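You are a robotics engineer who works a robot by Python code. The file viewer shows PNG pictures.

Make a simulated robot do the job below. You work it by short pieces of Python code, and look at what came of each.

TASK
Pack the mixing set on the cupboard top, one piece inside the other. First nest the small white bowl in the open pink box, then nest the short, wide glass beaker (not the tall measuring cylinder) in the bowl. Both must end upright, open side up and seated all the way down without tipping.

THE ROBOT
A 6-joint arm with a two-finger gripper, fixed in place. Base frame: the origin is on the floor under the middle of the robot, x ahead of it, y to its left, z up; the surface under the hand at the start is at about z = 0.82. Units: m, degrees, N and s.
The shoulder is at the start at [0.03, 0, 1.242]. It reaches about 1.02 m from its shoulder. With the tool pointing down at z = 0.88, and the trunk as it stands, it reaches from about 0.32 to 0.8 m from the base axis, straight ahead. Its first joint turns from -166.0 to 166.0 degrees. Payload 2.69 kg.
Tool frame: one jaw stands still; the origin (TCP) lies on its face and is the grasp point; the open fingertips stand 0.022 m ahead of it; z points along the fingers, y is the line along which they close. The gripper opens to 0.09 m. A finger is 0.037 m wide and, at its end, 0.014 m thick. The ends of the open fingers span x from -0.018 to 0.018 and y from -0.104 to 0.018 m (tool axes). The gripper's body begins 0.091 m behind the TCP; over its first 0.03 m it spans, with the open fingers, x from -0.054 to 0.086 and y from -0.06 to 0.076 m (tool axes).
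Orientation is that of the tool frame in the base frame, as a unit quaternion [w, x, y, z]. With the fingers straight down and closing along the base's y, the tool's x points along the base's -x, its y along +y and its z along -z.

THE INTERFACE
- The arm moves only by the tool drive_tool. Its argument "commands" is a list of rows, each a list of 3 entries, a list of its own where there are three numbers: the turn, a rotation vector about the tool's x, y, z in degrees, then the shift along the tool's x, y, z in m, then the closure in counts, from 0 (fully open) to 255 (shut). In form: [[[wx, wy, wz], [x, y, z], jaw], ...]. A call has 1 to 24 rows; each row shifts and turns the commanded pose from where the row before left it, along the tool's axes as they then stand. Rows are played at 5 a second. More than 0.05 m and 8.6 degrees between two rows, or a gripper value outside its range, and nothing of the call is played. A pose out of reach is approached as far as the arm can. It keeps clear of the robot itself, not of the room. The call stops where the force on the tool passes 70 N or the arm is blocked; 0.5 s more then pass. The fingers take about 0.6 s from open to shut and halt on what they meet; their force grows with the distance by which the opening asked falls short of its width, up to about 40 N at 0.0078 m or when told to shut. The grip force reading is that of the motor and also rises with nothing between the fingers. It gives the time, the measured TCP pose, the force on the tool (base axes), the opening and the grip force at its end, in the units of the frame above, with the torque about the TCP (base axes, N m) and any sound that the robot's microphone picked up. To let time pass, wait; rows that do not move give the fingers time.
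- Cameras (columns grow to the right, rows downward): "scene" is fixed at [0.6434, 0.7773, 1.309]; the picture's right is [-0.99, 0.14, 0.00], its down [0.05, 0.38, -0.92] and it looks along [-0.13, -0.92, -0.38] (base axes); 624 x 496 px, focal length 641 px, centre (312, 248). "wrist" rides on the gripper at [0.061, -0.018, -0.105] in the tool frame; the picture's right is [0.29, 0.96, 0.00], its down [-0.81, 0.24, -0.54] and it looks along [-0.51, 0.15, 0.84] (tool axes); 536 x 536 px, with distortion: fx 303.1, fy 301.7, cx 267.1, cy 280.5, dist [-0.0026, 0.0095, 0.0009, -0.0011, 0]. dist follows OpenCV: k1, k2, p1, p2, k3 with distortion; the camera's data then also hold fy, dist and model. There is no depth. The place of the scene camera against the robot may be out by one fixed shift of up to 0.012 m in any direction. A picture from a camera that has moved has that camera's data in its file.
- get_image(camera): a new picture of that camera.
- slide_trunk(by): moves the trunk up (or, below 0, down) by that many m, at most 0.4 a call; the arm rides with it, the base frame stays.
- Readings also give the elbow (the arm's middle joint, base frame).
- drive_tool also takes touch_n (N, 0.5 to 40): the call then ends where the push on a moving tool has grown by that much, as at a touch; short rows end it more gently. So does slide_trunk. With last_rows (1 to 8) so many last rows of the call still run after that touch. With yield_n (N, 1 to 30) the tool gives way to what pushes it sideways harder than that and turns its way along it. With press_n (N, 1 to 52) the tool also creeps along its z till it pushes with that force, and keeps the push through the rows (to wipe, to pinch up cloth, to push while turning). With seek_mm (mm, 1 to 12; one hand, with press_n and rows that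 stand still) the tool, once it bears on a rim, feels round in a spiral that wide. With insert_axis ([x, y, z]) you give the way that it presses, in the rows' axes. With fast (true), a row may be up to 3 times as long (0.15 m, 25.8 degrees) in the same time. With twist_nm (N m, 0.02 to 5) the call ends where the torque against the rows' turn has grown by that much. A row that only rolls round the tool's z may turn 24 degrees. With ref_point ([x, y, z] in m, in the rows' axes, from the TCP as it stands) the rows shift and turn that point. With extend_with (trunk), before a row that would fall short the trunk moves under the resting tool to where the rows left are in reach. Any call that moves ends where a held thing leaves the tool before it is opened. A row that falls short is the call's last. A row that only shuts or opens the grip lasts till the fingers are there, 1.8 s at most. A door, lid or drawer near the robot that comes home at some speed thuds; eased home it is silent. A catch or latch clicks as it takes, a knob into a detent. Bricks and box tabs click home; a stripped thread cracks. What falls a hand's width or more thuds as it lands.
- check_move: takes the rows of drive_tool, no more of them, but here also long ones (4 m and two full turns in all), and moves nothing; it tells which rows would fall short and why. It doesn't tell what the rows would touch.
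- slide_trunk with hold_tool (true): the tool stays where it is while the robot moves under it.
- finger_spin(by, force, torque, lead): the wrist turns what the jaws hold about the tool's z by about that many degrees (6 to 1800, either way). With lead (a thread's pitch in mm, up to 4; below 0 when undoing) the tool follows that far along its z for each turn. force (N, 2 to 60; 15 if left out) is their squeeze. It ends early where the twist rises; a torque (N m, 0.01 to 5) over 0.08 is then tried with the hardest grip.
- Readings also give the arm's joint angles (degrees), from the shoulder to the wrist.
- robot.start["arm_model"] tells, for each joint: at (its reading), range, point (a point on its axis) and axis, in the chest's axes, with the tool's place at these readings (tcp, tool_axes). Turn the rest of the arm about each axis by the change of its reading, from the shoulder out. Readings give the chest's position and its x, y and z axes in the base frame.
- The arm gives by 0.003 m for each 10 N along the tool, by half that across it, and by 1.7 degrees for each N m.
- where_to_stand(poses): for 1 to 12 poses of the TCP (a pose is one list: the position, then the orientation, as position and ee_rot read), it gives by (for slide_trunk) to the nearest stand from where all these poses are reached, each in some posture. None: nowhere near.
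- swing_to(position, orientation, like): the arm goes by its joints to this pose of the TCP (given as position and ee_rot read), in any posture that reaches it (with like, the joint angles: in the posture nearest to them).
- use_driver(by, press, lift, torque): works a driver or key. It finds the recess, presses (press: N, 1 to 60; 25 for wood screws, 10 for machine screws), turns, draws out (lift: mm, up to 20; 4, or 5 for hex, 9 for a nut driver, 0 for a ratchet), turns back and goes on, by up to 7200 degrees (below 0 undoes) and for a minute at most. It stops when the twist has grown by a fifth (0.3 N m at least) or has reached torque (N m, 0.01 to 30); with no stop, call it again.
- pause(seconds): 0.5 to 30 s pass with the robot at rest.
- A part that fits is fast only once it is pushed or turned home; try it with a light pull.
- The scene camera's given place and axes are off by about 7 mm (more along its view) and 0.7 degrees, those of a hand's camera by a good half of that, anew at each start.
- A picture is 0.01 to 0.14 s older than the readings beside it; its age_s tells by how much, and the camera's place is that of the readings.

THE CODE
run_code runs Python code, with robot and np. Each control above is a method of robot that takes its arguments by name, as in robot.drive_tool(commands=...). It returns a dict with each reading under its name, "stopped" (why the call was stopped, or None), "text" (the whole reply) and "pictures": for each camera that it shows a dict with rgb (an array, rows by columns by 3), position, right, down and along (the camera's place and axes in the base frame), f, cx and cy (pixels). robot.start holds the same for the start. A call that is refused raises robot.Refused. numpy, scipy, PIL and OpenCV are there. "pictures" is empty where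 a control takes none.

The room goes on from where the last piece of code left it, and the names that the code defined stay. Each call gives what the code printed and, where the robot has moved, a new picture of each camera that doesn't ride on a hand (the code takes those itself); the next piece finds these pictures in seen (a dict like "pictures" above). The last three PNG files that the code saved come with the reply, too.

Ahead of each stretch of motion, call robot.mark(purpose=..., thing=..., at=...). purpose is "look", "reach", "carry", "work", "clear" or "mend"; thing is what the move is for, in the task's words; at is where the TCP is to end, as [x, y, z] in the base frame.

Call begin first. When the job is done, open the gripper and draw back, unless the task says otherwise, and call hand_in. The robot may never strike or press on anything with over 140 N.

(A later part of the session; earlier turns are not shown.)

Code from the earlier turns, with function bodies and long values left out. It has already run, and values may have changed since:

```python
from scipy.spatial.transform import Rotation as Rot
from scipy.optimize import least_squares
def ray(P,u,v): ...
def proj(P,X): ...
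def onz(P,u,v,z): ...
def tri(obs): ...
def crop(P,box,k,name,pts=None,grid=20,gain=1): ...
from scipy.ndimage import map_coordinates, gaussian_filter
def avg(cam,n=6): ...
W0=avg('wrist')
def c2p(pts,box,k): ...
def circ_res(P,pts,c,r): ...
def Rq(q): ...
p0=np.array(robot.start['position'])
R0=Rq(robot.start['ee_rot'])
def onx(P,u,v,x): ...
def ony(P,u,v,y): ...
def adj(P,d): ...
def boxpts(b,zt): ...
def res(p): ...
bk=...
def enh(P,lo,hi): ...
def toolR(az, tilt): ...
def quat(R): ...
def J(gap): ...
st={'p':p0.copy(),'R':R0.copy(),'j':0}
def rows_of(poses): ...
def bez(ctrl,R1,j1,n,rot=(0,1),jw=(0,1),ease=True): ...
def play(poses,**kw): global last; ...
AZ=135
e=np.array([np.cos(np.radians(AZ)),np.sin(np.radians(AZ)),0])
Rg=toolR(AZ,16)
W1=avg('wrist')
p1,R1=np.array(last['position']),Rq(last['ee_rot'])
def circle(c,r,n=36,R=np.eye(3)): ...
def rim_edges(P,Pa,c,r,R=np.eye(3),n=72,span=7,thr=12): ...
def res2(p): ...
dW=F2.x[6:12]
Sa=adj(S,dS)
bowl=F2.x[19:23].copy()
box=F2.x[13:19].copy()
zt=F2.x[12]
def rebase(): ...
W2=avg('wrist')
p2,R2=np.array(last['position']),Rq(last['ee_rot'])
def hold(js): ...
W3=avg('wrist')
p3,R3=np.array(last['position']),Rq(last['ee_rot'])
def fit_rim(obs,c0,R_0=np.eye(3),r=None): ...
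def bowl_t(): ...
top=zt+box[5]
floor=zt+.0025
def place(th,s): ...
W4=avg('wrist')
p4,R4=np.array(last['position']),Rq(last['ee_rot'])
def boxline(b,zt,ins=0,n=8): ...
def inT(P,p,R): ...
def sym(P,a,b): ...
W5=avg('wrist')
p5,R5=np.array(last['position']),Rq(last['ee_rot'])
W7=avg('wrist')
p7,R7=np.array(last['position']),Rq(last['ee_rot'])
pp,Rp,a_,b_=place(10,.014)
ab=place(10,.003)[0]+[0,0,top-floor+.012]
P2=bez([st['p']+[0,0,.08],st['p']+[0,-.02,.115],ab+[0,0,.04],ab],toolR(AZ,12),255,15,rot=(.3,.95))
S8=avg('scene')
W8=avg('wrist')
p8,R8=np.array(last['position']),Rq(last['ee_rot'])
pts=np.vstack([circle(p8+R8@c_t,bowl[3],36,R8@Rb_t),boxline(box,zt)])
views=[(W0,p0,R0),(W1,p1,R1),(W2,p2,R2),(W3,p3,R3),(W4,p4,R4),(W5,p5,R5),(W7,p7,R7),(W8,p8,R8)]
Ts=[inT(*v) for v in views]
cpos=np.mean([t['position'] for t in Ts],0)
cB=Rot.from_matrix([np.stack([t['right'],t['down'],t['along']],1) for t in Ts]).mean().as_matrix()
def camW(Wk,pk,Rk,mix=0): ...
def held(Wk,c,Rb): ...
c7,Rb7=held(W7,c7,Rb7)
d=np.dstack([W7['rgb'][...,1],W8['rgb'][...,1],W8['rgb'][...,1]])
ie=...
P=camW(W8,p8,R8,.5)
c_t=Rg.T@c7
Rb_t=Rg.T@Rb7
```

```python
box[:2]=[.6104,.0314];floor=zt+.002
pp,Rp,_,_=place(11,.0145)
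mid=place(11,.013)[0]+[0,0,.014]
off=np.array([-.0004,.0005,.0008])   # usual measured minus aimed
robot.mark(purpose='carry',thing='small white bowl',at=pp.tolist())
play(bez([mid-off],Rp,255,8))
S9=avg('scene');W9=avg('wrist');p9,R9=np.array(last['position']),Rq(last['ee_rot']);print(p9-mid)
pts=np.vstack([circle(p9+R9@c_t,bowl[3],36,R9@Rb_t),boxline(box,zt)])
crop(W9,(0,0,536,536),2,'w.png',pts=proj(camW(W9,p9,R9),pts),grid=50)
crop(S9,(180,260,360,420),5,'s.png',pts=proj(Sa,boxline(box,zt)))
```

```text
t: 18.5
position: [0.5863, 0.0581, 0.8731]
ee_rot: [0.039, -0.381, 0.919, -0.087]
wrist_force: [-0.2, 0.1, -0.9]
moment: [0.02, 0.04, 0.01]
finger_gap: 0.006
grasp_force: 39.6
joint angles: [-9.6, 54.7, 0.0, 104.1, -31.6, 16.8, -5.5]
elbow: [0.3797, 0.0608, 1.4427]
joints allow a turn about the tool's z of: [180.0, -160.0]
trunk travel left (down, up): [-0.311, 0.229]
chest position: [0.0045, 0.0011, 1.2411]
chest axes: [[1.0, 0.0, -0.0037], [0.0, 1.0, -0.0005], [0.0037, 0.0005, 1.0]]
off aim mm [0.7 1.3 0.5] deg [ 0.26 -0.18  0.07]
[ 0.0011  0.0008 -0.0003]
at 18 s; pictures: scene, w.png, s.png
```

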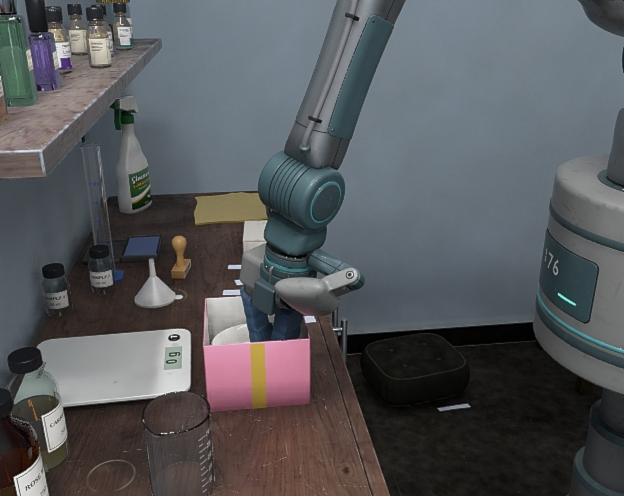

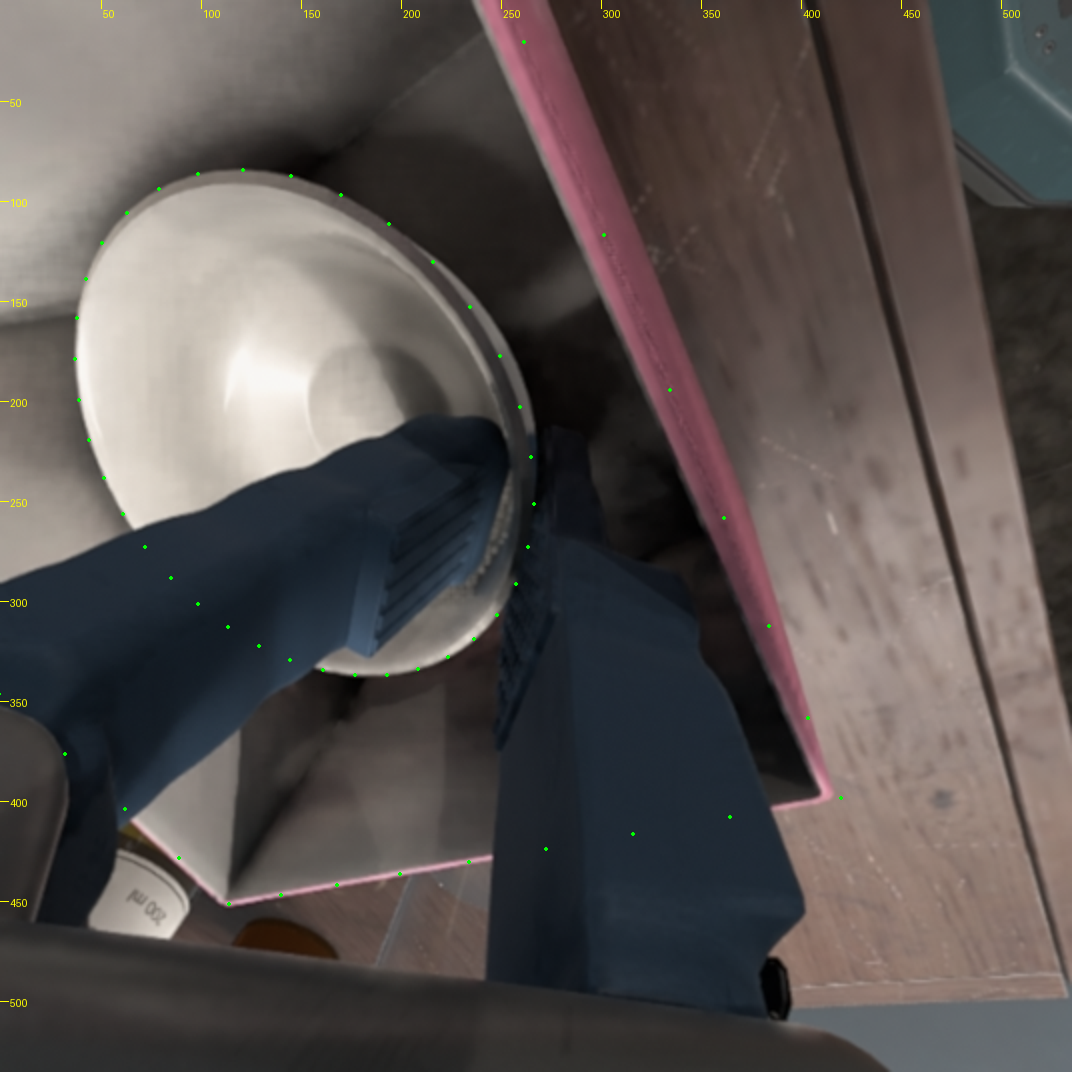

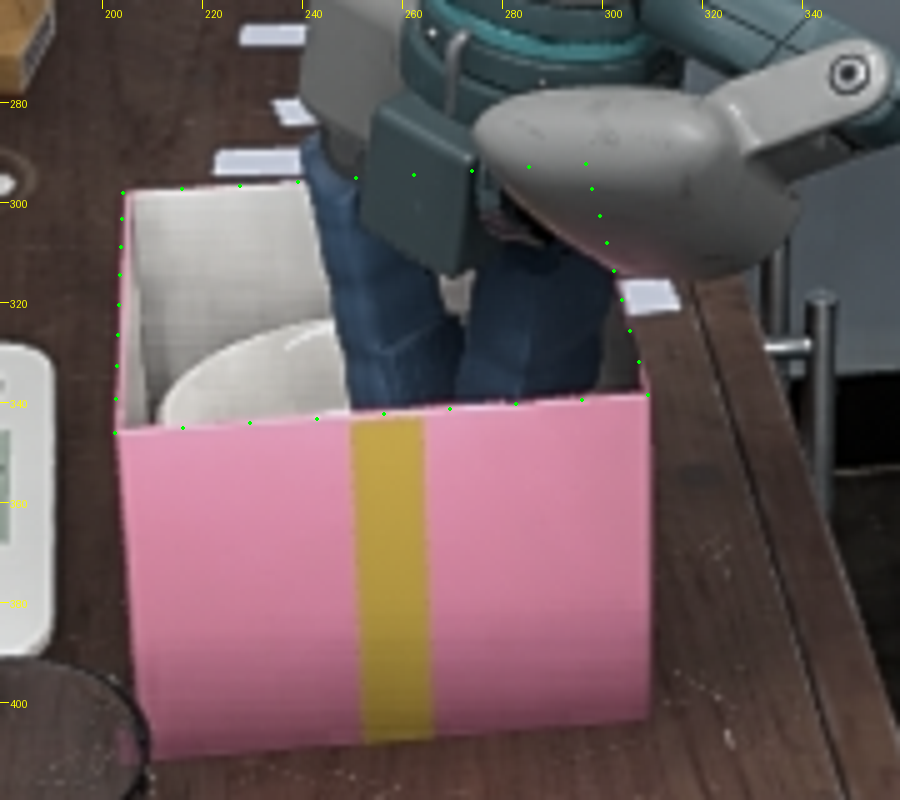

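```python
rebase();dz=np.cumsum([4,3.5,2.5,1.5,1.5,1.5,1.5,1.5,1.5])/1000
Pd=[(np.r_[p9[:2]+(pp[:2]-p9[:2])*min(1,d/.01),p9[2]-d],R9,255) for d in dz]
play(Pd,touch_n=2.0)
S10=avg('scene');W10=avg('wrist');p10,R10=np.array(last['position']),Rq(last['ee_rot']);print(p10-pp)
pts=np.vstack([circle(p10+R10@c_t,bowl[3],36,R10@Rb_t),boxline(box,zt)])
crop(W10,(0,0,536,536),2,'w.png',pts=proj(camW(W10,p10,R10),pts),grid=50)
crop(S10,(180,260,360,420),5,'s.png',pts=proj(Sa,boxline(box,zt)))
c10,Rb10=held(W10,c7,Rb7);print('bowl normal',R10@Rg.T@Rb10[:,2],'centre',p10+R10@Rg.T@c10)
```

```text
t: 20.3
position: [0.5858, 0.0555, 0.8611]
ee_rot: [0.039, -0.381, 0.919, -0.088]
wrist_force: [-0.5, -0.1, 1.2]
moment: [-0.05, -0.01, 0.02]
finger_gap: 0.006
grasp_force: 39.6
joint angles: [-9.5, 56.2, 0.0, 103.6, -33.9, 15.9, -3.2]
elbow: [0.3795, 0.0585, 1.4365]
joints allow a turn about the tool's z of: [180.0, -170.0]
trunk travel left (down, up): [-0.311, 0.229]
chest position: [0.0043, 0.001, 1.2411]
chest axes: [[1.0, 0.0, -0.0036], [0.0, 1.0, -0.0005], [0.0036, 0.0005, 1.0]]
stopped in row 7: the force on the tool changed by as much as was asked; the commanded pose now lies on the row's line, as far along as the tool got
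off aim mm [-0.4 -0.8  7. ] deg [-0.11 -0.04 -0.  ]
[-0.0004 -0.0008  0.0017]
rim centre in tool [ 0.0007 -0.0485  0.0045] normal [-0.0061 -0.0079  1.    ] md 0.31731599238154873 44
bowl normal [ 0.0517 -0.0721  0.9961] centre [0.6196 0.0207 0.866 ]
at 20 s; pictures: scene, w.png, s.png
```

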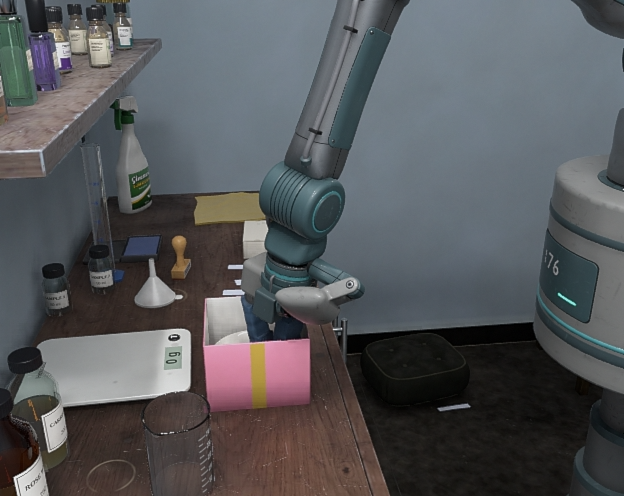

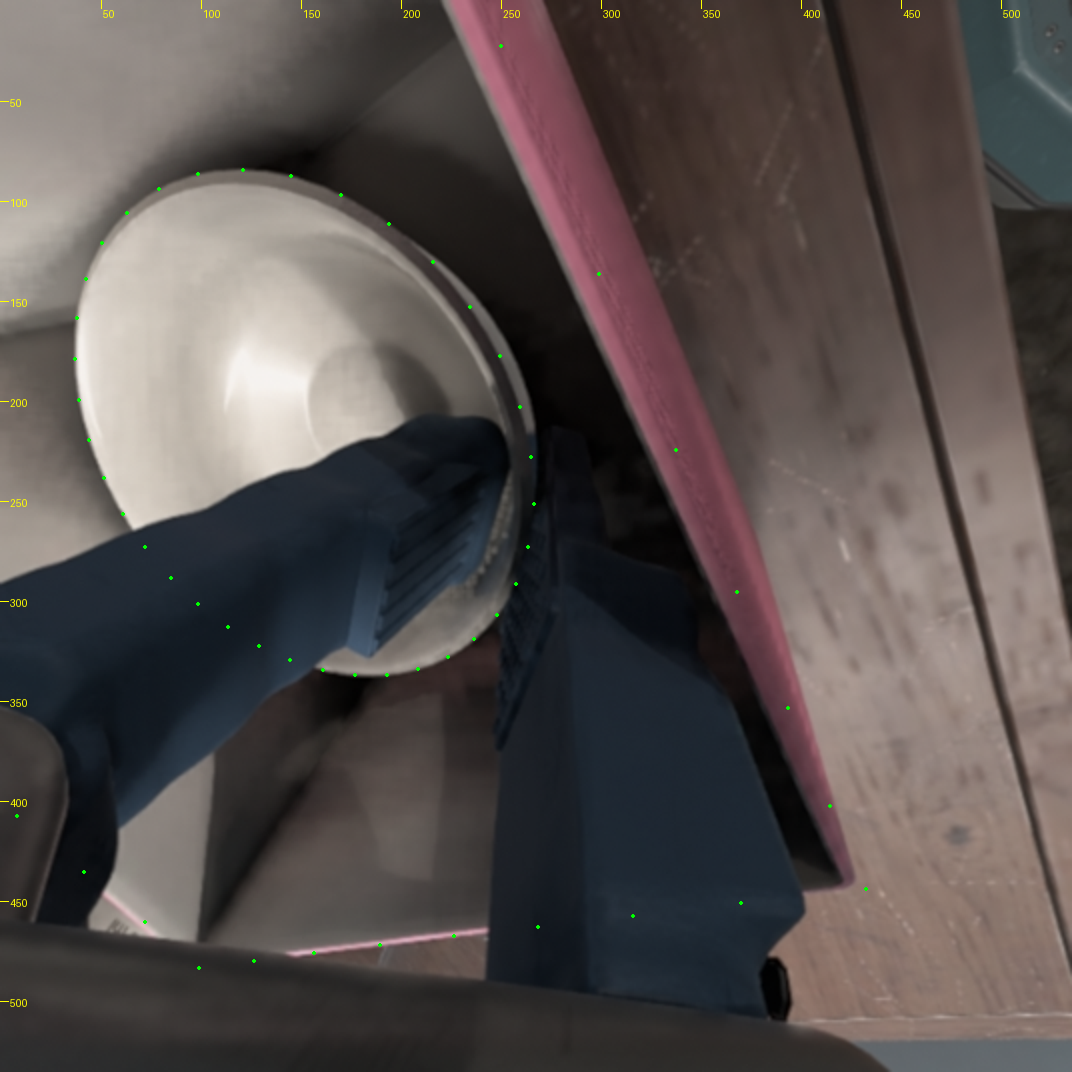

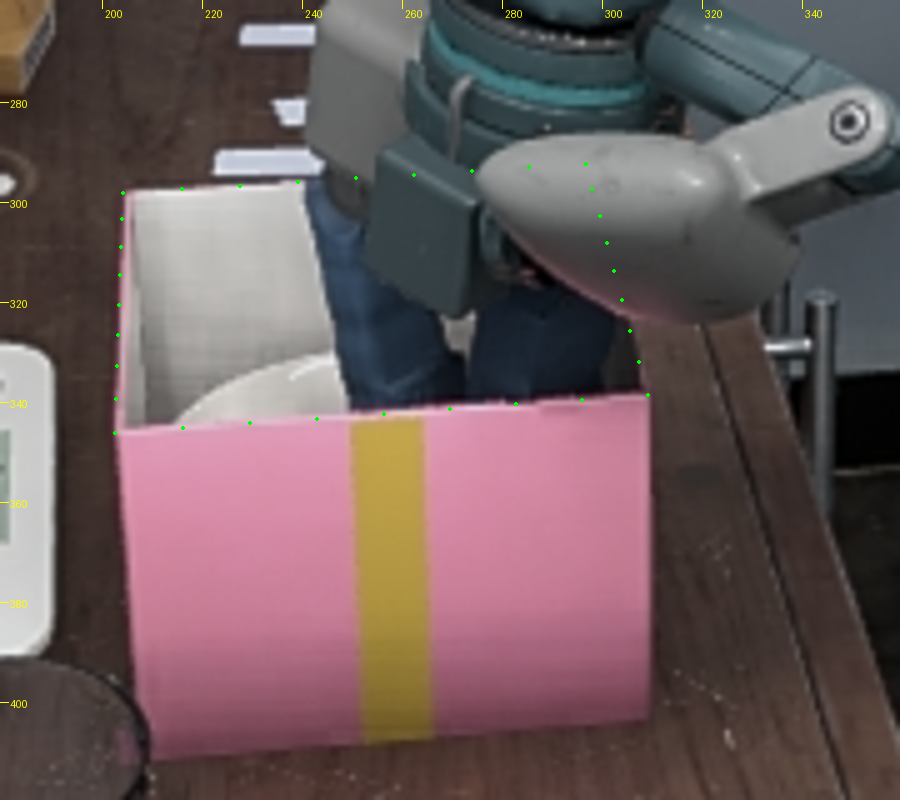

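```python
rebase();ax=-R10[:,2]
out=np.array([.585,.085,.985])
robot.mark(purpose='clear',thing='small white bowl',at=out.tolist())
Pr=[(p10,R10,J(.009)),(p10+e*.001,R10,J(.017)),(p10+e*.002+ax*.001,R10,J(.024)),(p10+e*.002+ax*.007,R10,J(.024)),(p10+e*.002+ax*.018,R10,J(.024)),(p10+e*.002+ax*.033,R10,J(.024)),(p10+e*.0015+ax*.052,R10,J(.03)),(p10+e*.0005+ax*.073,R10,J(.045))]
q=Pr[-1][0]
Pr+=[(q+[0,.003,.021],toolR(AZ,10),J(.062)),(q+[.003,.009,.04],toolR(AZ,8.5),J(.08)),(out,toolR(AZ,7),0)]
play(Pr)
S11=avg('scene');W11=avg('wrist');p11,R11=np.array(last['position']),Rq(last['ee_rot'])
pts=np.vstack([circle([.6175,.0235,.8635],bowl[3]),boxline(box,zt),circle([.699,.221,.914],.034)])
crop(W11,(0,0,536,536),2,'w.png',pts=proj(camW(W11,p11,R11,.5),pts),grid=50)
crop(S11,(130,270,340,496),4,'s.png',pts=proj(Sa,pts))
```

```text
t: 23.1
position: [0.5844, 0.0853, 0.9843]
ee_rot: [0.02, -0.384, 0.921, -0.057]
wrist_force: [0.5, -0.3, 0.4]
moment: [-0.02, 0.01, -0.01]
finger_gap: 0.0896
grasp_force: 0.1
joint angles: [-11.3, 42.4, 0.0, 104.3, -12.0, 29.9, -23.6]
elbow: [0.3262, 0.0592, 1.5175]
joints allow a turn about the tool's z of: [190.0, -150.0]
trunk travel left (down, up): [-0.311, 0.229]
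chest position: [0.0041, 0.0011, 1.2411]
chest axes: [[1.0, 0.0, -0.0034], [0.0, 1.0, -0.0006], [0.0034, 0.0006, 1.0]]
off aim mm [-0.6  0.3 -0.7] deg [-0.22  0.34  0.24]
at 23 s; pictures: scene, w.png, s.png
```

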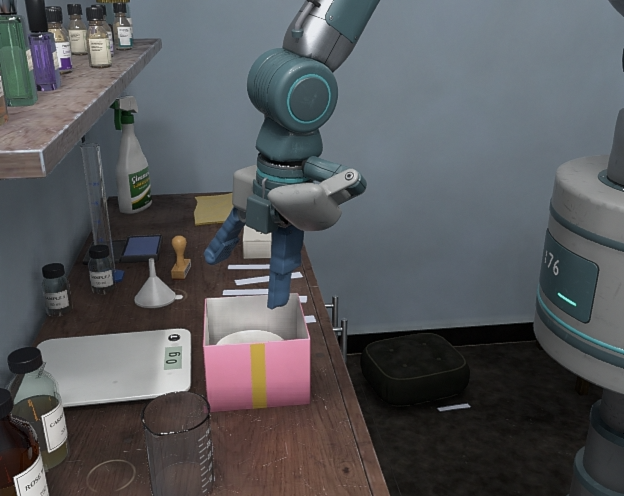

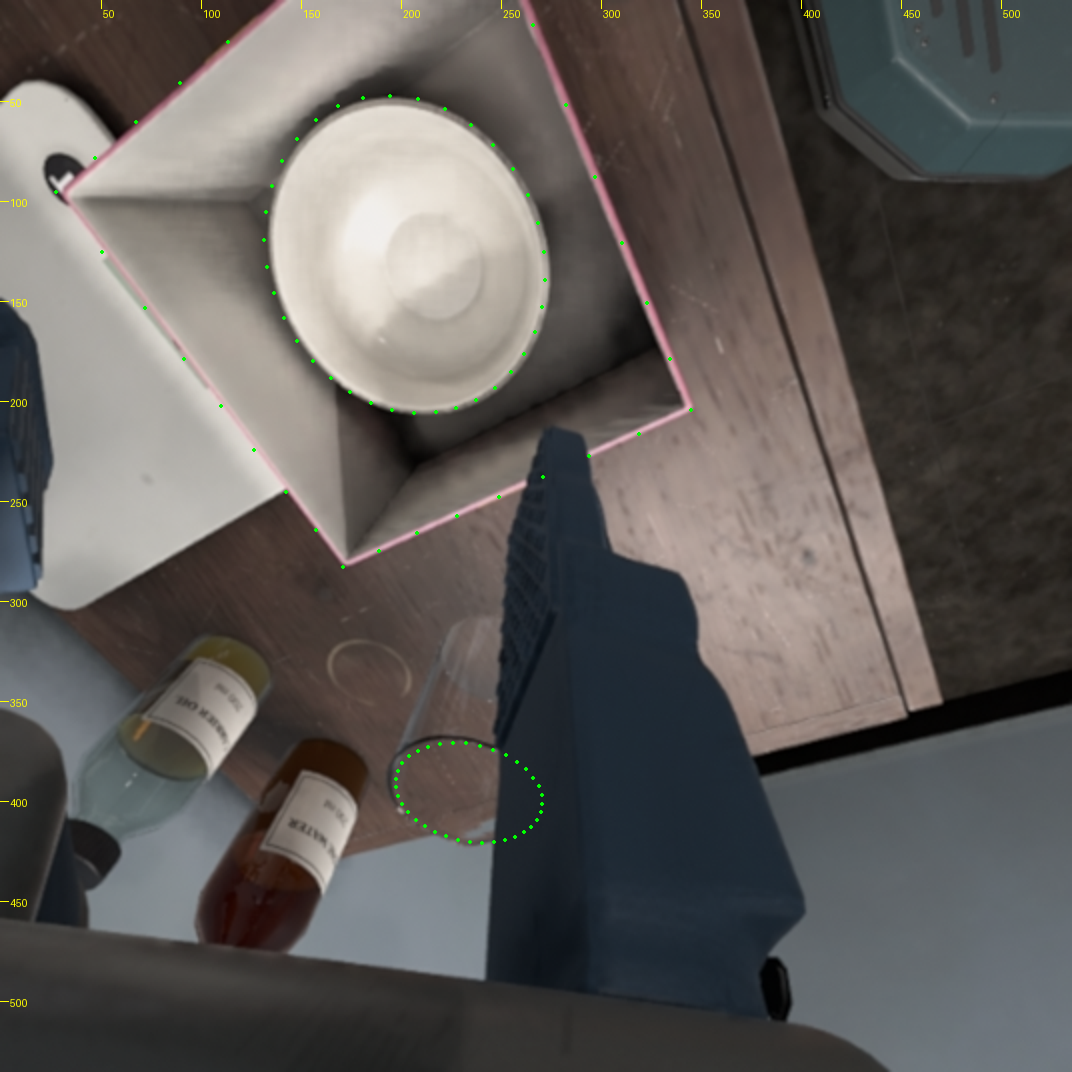

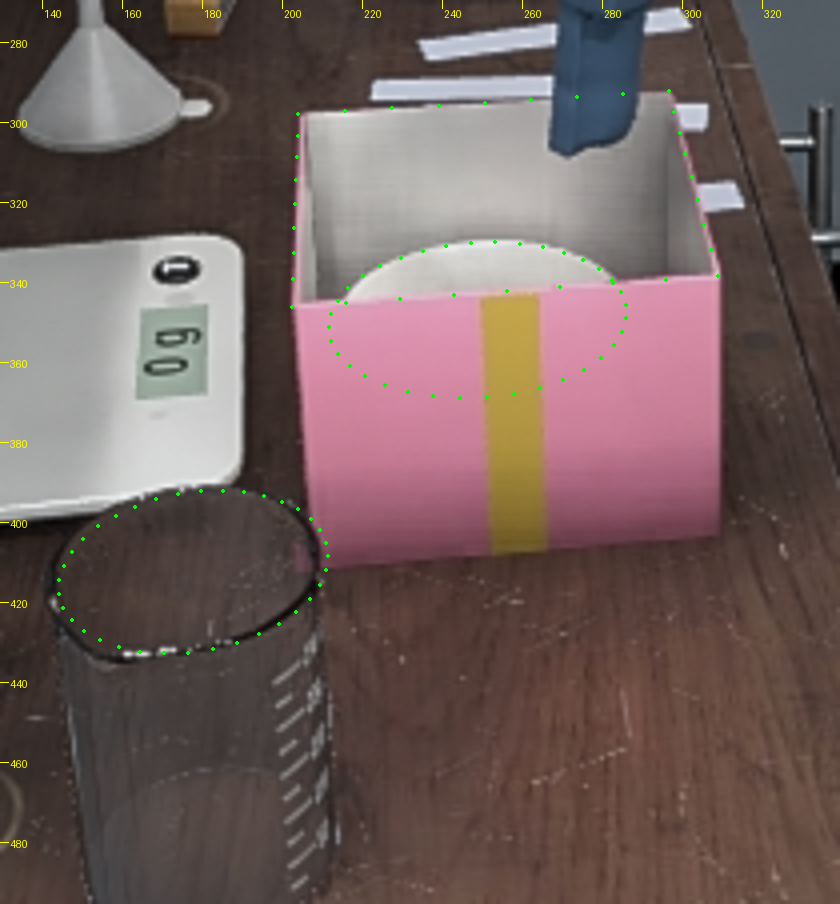

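```python
P=camW(W11,p11,R11,.5)
b11=rim_edges(W11,P,[.616,.024,.863],bowl[3],span=6,thr=8)
bS11=rim_edges(S11,Sa,[.616,.024,.863],bowl[3],span=2.5,thr=10);bS11=bS11[bS11[:,1]<338]
print(len(b11),len(bS11))
for mix in (0,1):
    P=camW(W11,p11,R11,mix);c,Rb,md=fit_rim([(P,b11,.0004)],np.array([.616,.024,.863]));print(c,Rb[:,2],md)
    f=least_squares(lambda p:circ_res(P,b11,np.r_[p[:2],.8625],p[2])/.0005,[.616,.024,.05],loss='cauchy');print(f.x)
    print([onz(P,u/2-.5,v/2-.5,top)[:2] for u,v in [(62,194),(345,566),(692,408)]])
f=least_squares(lambda p:circ_res(Sa,bS11,np.r_[p[:2],.8625],.0503)/.0005,[.616,.024],loss='cauchy');print('scene',f.x)
crop(W11,(180,295,270,435),8,'a.png',grid=10,gain=1.8)
crop(W8,(185,330,275,470),8,'b.png',grid=10,gain=1.8)
crop(S11,(0,0,200,200),5,'c.png')
for n,u,v in [('shelf near top',42,150),('shelf near bottom',45,176),('shelf far',161,39)]:
    print(n,[onx(Sa,u,v,x) for x in (.74,.77,.80,.83)])
print('cupboard far corners',onz(Sa,286,190,zt),onz(Sa,108,197,zt),onz(Sa,38,335,zt))
```

```text
72 22
[0.6169 0.0241 0.8621] [-0.0014 -0.0111  0.9999] 0.4020212632763545
[0.6168 0.0242 0.0501]
[array([ 0.6739, -0.0332]), array([0.675 , 0.0956]), array([0.5453, 0.0958])]
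[0.6163 0.0251 0.8631] [-0.0014 -0.0111  0.9999] 0.40202119918324
[0.6165 0.0252 0.0503]
[array([ 0.674 , -0.0326]), array([0.675 , 0.0969]), array([0.5447, 0.0971])]
scene [0.6161 0.0206]
shelf near top [array([0.74  , 0.4108, 1.2343]), array([0.77  , 0.2982, 1.2085]), array([0.8   , 0.1857, 1.1827]), array([0.83  , 0.0732, 1.1569])]
shelf near bottom [array([0.74  , 0.4133, 1.22  ]), array([0.77  , 0.3015, 1.1898]), array([0.8   , 0.1897, 1.1597]), array([0.83  , 0.0779, 1.1296])]
shelf far [array([ 0.74  , -0.5058,  1.2272]), array([ 0.77  , -0.8965,  1.1992]), array([ 0.8   , -1.2872,  1.1712]), array([ 0.83  , -1.6779,  1.1433])]
cupboard far corners [ 0.4754 -0.8392  0.8191] [ 0.9327 -0.8452  0.8191] [ 0.9365 -0.1378  0.8191]
at 23 s; pictures: a.png, b.png, c.png
```

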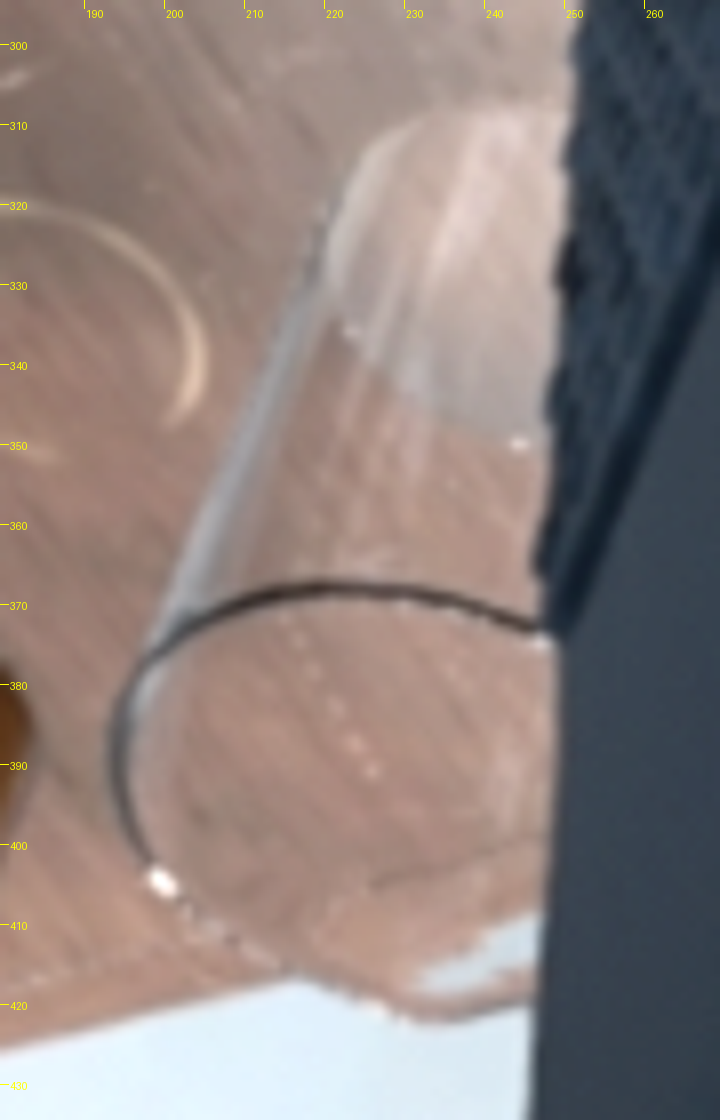

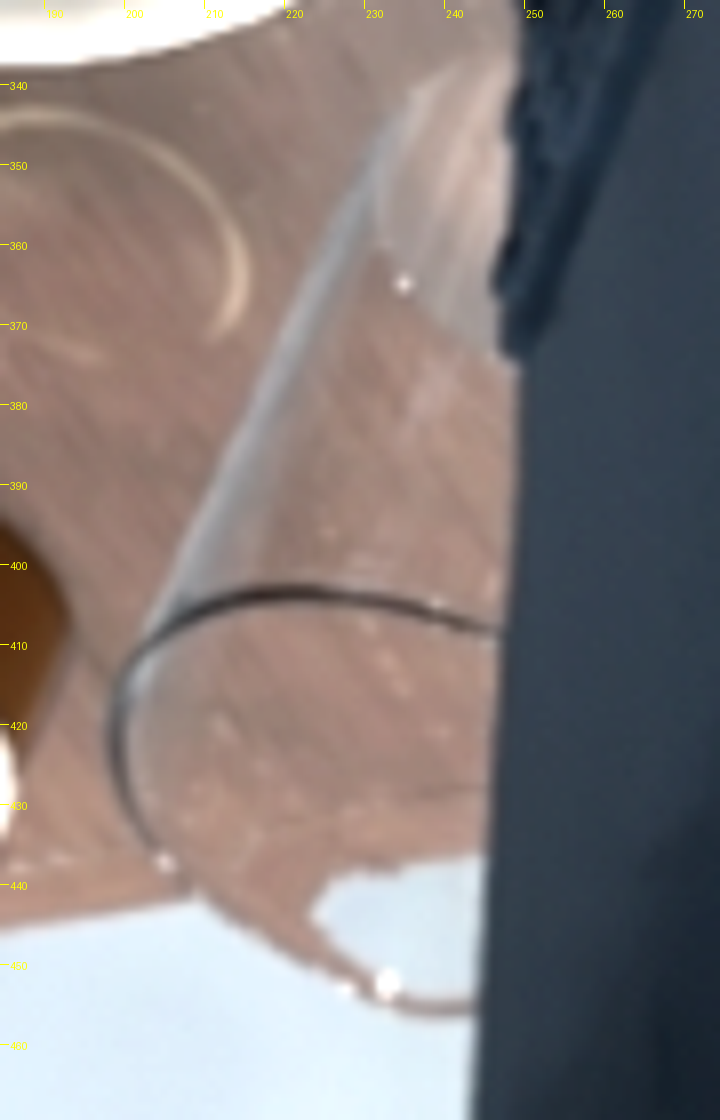

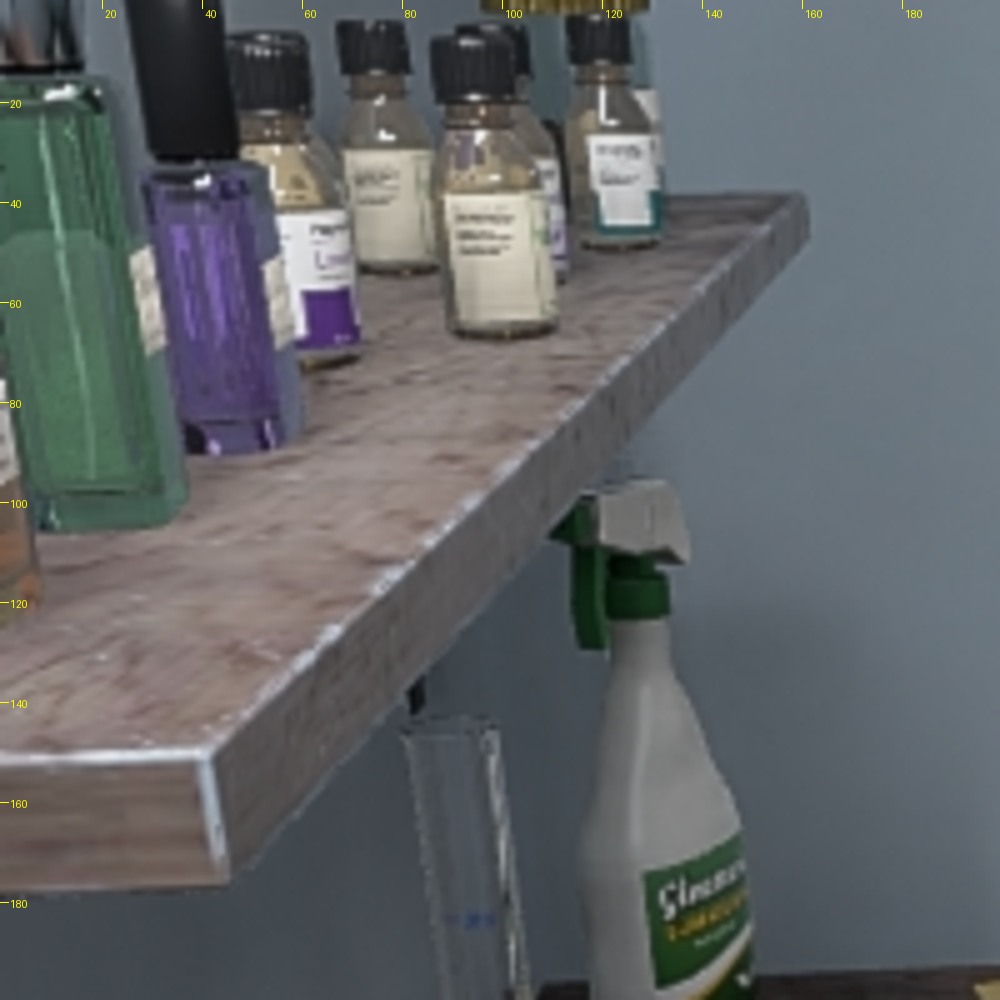

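```python
bowl2=np.array([.6166,.0245,.8625])
k11=c2p([(535,630),(480,608),(420,594),(350,588),(290,593),(230,610),(180,636),(140,678),(121,730),(119,775),(132,830),(160,880)],(180,295),8)
k8=c2p([(490,631),(420,610),(350,597),(290,593),(230,601),(180,620),(135,660),(118,710),(119,770),(137,820),(165,862)],(185,330),8)
P11=camW(W11,p11,R11,.5);P8=camW(W8,p8,R8,.5)
f=least_squares(lambda p:np.r_[circ_res(Sa,bk,p[:3],p[3]),circ_res(P11,k11,p[:3],p[3]),circ_res(P8,k8,p[:3],p[3])],[.7,.22,.914,.034]);print(f.x,np.round(f.fun*1000,1));bkr=f.x.copy()
def side_r(P,uv,c):
    d=ray(P,*uv)[:2];d/=np.linalg.norm(d);w=c[:2]-P['position'][:2];t=w@d;D=ray(P,*uv)
    return round(abs(w[0]*d[1]-w[1]*d[0])*1000,1),round(P['position'][2]+t*D[2]/np.linalg.norm(D[:2]),3)
print('left',[side_r(Sa,uv,bkr) for uv in c2p([(145,330),(170,470),(182,590),(195,706),(215,850),(235,985)],(125,380),9)])
print('right',[side_r(Sa,uv,bkr) for uv in c2p([(766,270),(773,330),(778,430),(792,600),(801,760),(810,890)],(125,380),9)])
print('w',[side_r(P11,uv,bkr) for uv in c2p([(140,650),(190,530),(245,390),(295,270)],(180,295),8)])
print('spout',onz(Sa,156,434,bkr[2])-bkr[:3],onz(P11,233,422,bkr[2])-bkr[:3])
print('bottles',onz(P11,162,385,zt),onz(P11,115,335,zt))
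```

```text
[0.7017 0.219  0.9133 0.0347] [-1.  -0.5  0.1  0.4 -0.3 -0.9 -0.1  0.7  0.1 -1.2 -1.1 -0.1  0.2  0.4  0.2 -0.3 -0.8  0.8  1.   1.1  1.1  1.   0.6  0.4 -0.2 -1.  -1.1 -0.6  0.2
 -0.9 -1.1 -0.8 -0.3  0.   0.2  0.1 -0.3  0.4  1.3  2.2]
left [(np.float64(35.0), np.float64(0.915)), (np.float64(34.2), np.float64(0.896)), (np.float64(34.5), np.float64(0.879)), (np.float64(34.6), np.float64(0.862)), (np.float64(34.4), np.float64(0.841)), (np.float64(34.0), np.float64(0.82))]
right [(np.float64(34.5), np.float64(0.91)), (np.float64(34.8), np.float64(0.902)), (np.float64(34.5), np.float64(0.888)), (np.float64(34.7), np.float64(0.863)), (np.float64(34.4), np.float64(0.839)), (np.float64(34.3), np.float64(0.819))]
w [(np.float64(35.0), np.float64(0.905)), (np.float64(34.7), np.float64(0.885)), (np.float64(34.9), np.float64(0.86)), (np.float64(34.6), np.float64(0.835))]
spout [0.0172 0.0344 0.    ] [0.0177 0.0339 0.    ]
bottles [0.865  0.2581 0.8191] [0.8644 0.1591 0.8191]
at 23 s; pictures: none, as the robot has not moved
```

```python
wr=p11-R11[:,2]*.238;print('wrist',wr,proj(Sa,wr),ony(Sa,248,78,wr[1])-wr, 'jaw housing',ony(Sa,233,180,p11[1]-.04)-p11)
Rk=toolR(AZ,0);rb=.035
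gk=np.r_[bkr[:2],.8955]+e*(rb+.0012)
rebase()
Pk=bez([gk+e*.008+[-.01,-.015,.10],gk+e*.007+[0,0,.085],gk+e*.007+[0,0,.04],gk],Rk,0,13,rot=(0,.6))
for q,Q,j in Pk: print(q,np.round(Q.T@(bkr[:3]-q)*1000,1))
print(robot.check_move(commands=rows_of(Pk))['text'])
```

```text
wrist [0.5652 0.1066 1.2206] [[290.9172  88.47  ]] [ 0.044  -0.      0.0115] jaw housing [ 0.0441 -0.04    0.1229]
[0.588  0.0924 0.9848] [-170.4   16.4   69. ]
[0.5942 0.1045 0.9856] [-157.4   11.7   70.5]
[0.6024 0.1207 0.9865] [-140.     5.3   72.3]
[0.6124 0.1401 0.9873] [-119.2   -2.4   73.8]
[0.6236 0.1617 0.9874] [-95.9 -11.1  74.5]
[0.6356 0.1846 0.9863] [-71.1 -20.3  73.5]
[0.6479 0.2077 0.9827] [-46.  -29.5  69.6]
[0.6595 0.2289 0.9737] [-22.8 -36.8  60.3]
[0.668  0.2426 0.9559] [ -7.1 -40.5  42.6]
[0.6719 0.2466 0.935 ] [ -1.5 -40.6  21.6]
[0.6738 0.2465 0.9169] [ -0.2 -39.2   3.5]
[0.6752 0.2454 0.9034] [ -0.  -37.5 -10. ]
[0.6761 0.2446 0.8955] [ -0.  -36.2 -17.8]
every row is in reach
at 23 s; pictures: scene
```

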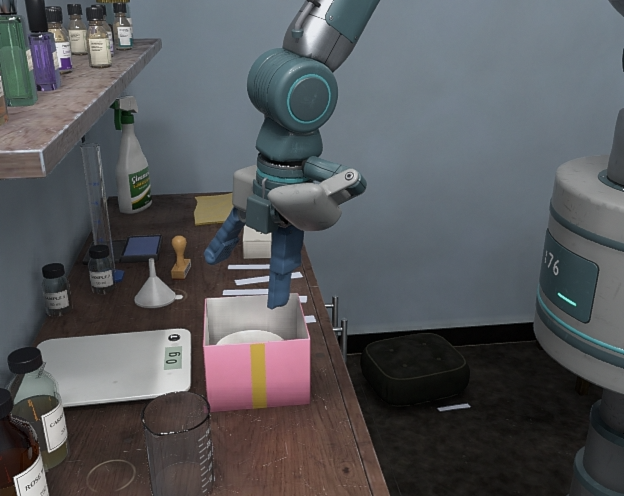

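```python
robot.mark(purpose='reach',thing='short, wide glass beaker',at=gk.tolist())
play(Pk)
S12=avg('scene');W12=avg('wrist');p12,R12=np.array(last['position']),Rq(last['ee_rot'])
pts=np.vstack([circle(bkr[:3],.0347),circle(np.r_[bkr[:2],zt],.0347)])
crop(W12,(0,0,536,536),2,'w.png',pts=proj(camW(W12,p12,R12),pts),grid=50,gain=1.5)
crop(S12,(90,270,300,496),4,'s.png',gain=1.5)
```

```text
t: 26.1
position: [0.6775, 0.2434, 0.8959]
ee_rot: [-0.001, -0.381, 0.924, 0.0]
wrist_force: [-0.3, 0.1, -0.8]
moment: [-0.01, -0.02, -0.02]
finger_gap: 0.0896
grasp_force: 0.1
joint angles: [-20.7, 66.7, 0.0, 66.7, 0.1, 46.3, -24.3]
elbow: [0.3942, 0.137, 1.3676]
joints allow a turn about the tool's z of: [190.0, -140.0]
trunk travel left (down, up): [-0.311, 0.229]
chest position: [0.0048, 0.0017, 1.2415]
chest axes: [[1.0, 0.0001, -0.004], [-0.0001, 1.0, -0.0013], [0.004, 0.0013, 1.0]]
off aim mm [ 1.4 -1.2  0.4] deg [-0.04  0.11 -0.18]
at 26 s; pictures: scene, w.png, s.png
```

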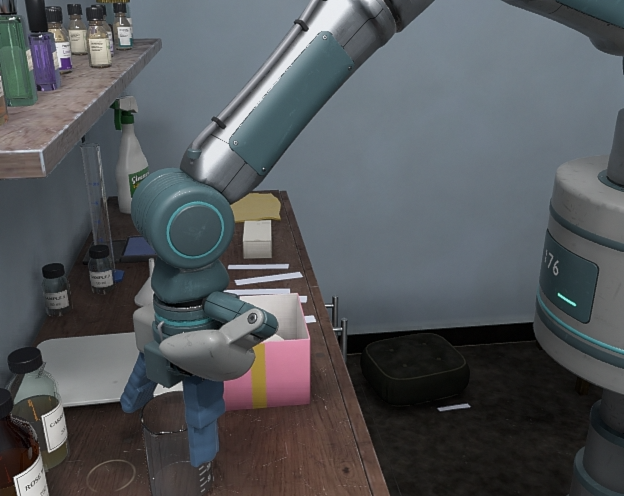

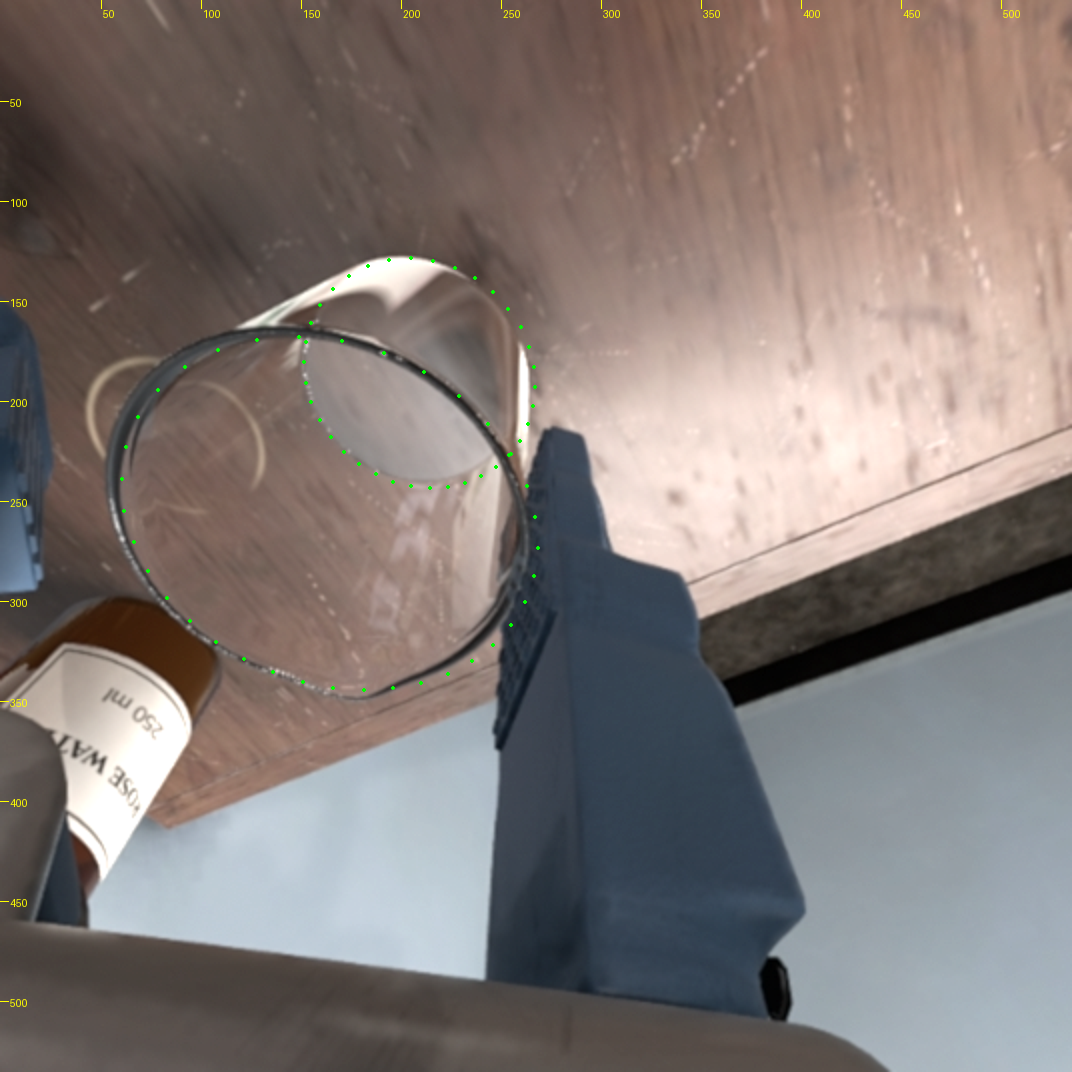

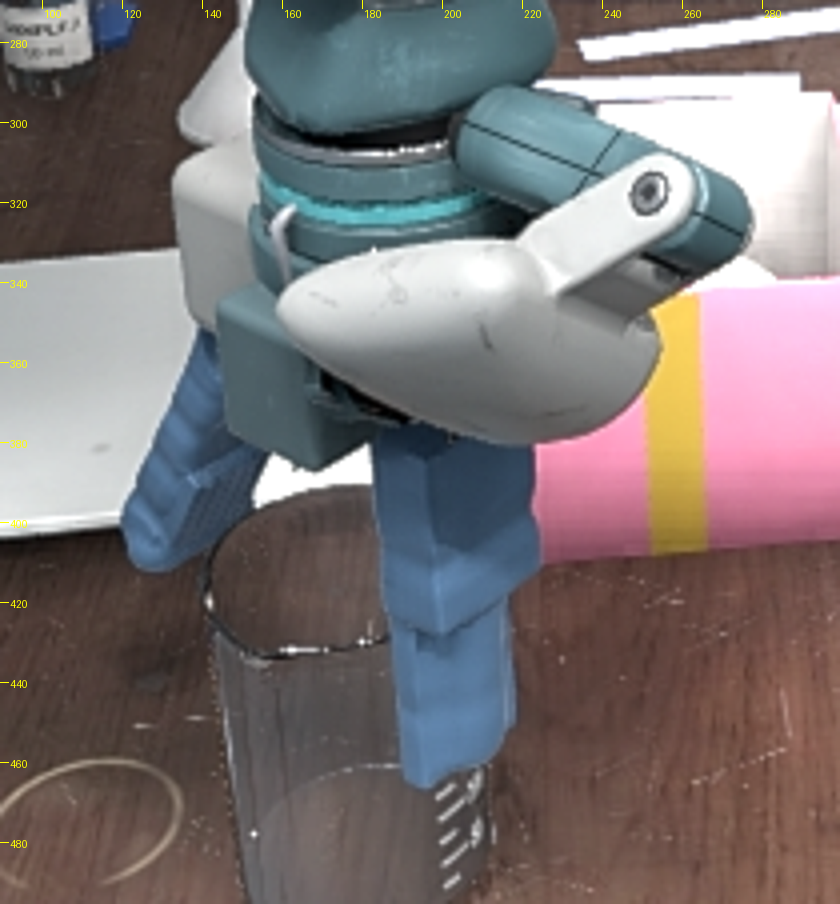

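```python
def ridge(P,Pa,c,r,R=np.eye(3),n=72,span=10,skip=None):
    G=gaussian_filter(P['rgb'].astype(float)[...,0],1.2);C=circle(c,r,n,R);uv=proj(Pa,C);out=[]
    for i in range(n):
        if skip and skip(i*360/n): continue
        t=uv[(i+1)%n]-uv[i-1];nr=np.array([t[1],-t[0]]);nr/=np.linalg.norm(nr)
        s=np.arange(-span-4,span+4.01,.1);q=uv[i]+s[:,None]*nr
        v=map_coordinates(G,[q[:,1],q[:,0]],order=3);sc_=np.minimum(v[:-80],v[80:])-v[40:-40];k=sc_.argmax()
        if sc_[k]>6: out.append(q[k+40])
    return np.array(out)
def beaker_in_hand(Wk,c):
    P=camW(Wk,np.zeros(3),Rk)
    for sp in (10,4):
        b=ridge(Wk,P,c[:3],c[3],span=sp,skip=lambda a:30<a<95 or 105<a<165)
        f=least_squares(lambda p:circ_res(P,b,p[:3],.0343)/.0003,c[:3],loss='cauchy',x_scale=.001);c=np.r_[f.x,.0343]
    print('rim centre in tool',Rk.T@c[:3],len(b),np.median(abs(f.fun)));return c,b
ck,b=beaker_in_hand(W12,np.r_[Rk@[0,-.036,-.018],.0343]);print(p12+R12@Rk.T@ck[:3])
play(hold([J(.076),J(.069),J(.062),J(.062)]))
S13=avg('scene');W13=avg('wrist');p13,R13=np.array(last['position']),Rq(last['ee_rot'])
ck13,b=beaker_in_hand(W13,ck)
crop(W13,(0,100,320,380),3,'w.png',pts=b,grid=50,gain=1.5)
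crop(S13,(90,270,300,496),4,'s.png',gain=1.5)
```

```text
rim centre in tool [ 0.0006 -0.0362 -0.0166] 39 0.5482072112687985
[0.7026 0.2173 0.9125]
t: 27.4
position: [0.6779, 0.2434, 0.8963]
ee_rot: [0.0, -0.381, 0.925, -0.001]
wrist_force: [-0.2, -2.1, 1.9]
mean force: [0.08, -0.36, 0.98]
moment: [0.01, -0.05, -0.03]
finger_gap: 0.0755
grasp_force: 37.3
joint angles: [-20.7, 66.8, 0.0, 66.5, -0.2, 46.5, -24.0]
elbow: [0.3942, 0.137, 1.3676]
joints allow a turn about the tool's z of: [190.0, -140.0]
trunk travel left (down, up): [-0.311, 0.229]
chest position: [0.0046, 0.0015, 1.2415]
chest axes: [[1.0, 0.0, -0.0039], [0.0, 1.0, -0.0012], [0.0039, 0.0012, 1.0]]
off aim mm [ 1.8 -1.2  0.8] deg [-0.11 -0.04 -0.23]
rim centre in tool [ 0.0008 -0.0356 -0.0165] 39 0.8080705898785152
at 27 s; pictures: scene, w.png, s.png
```

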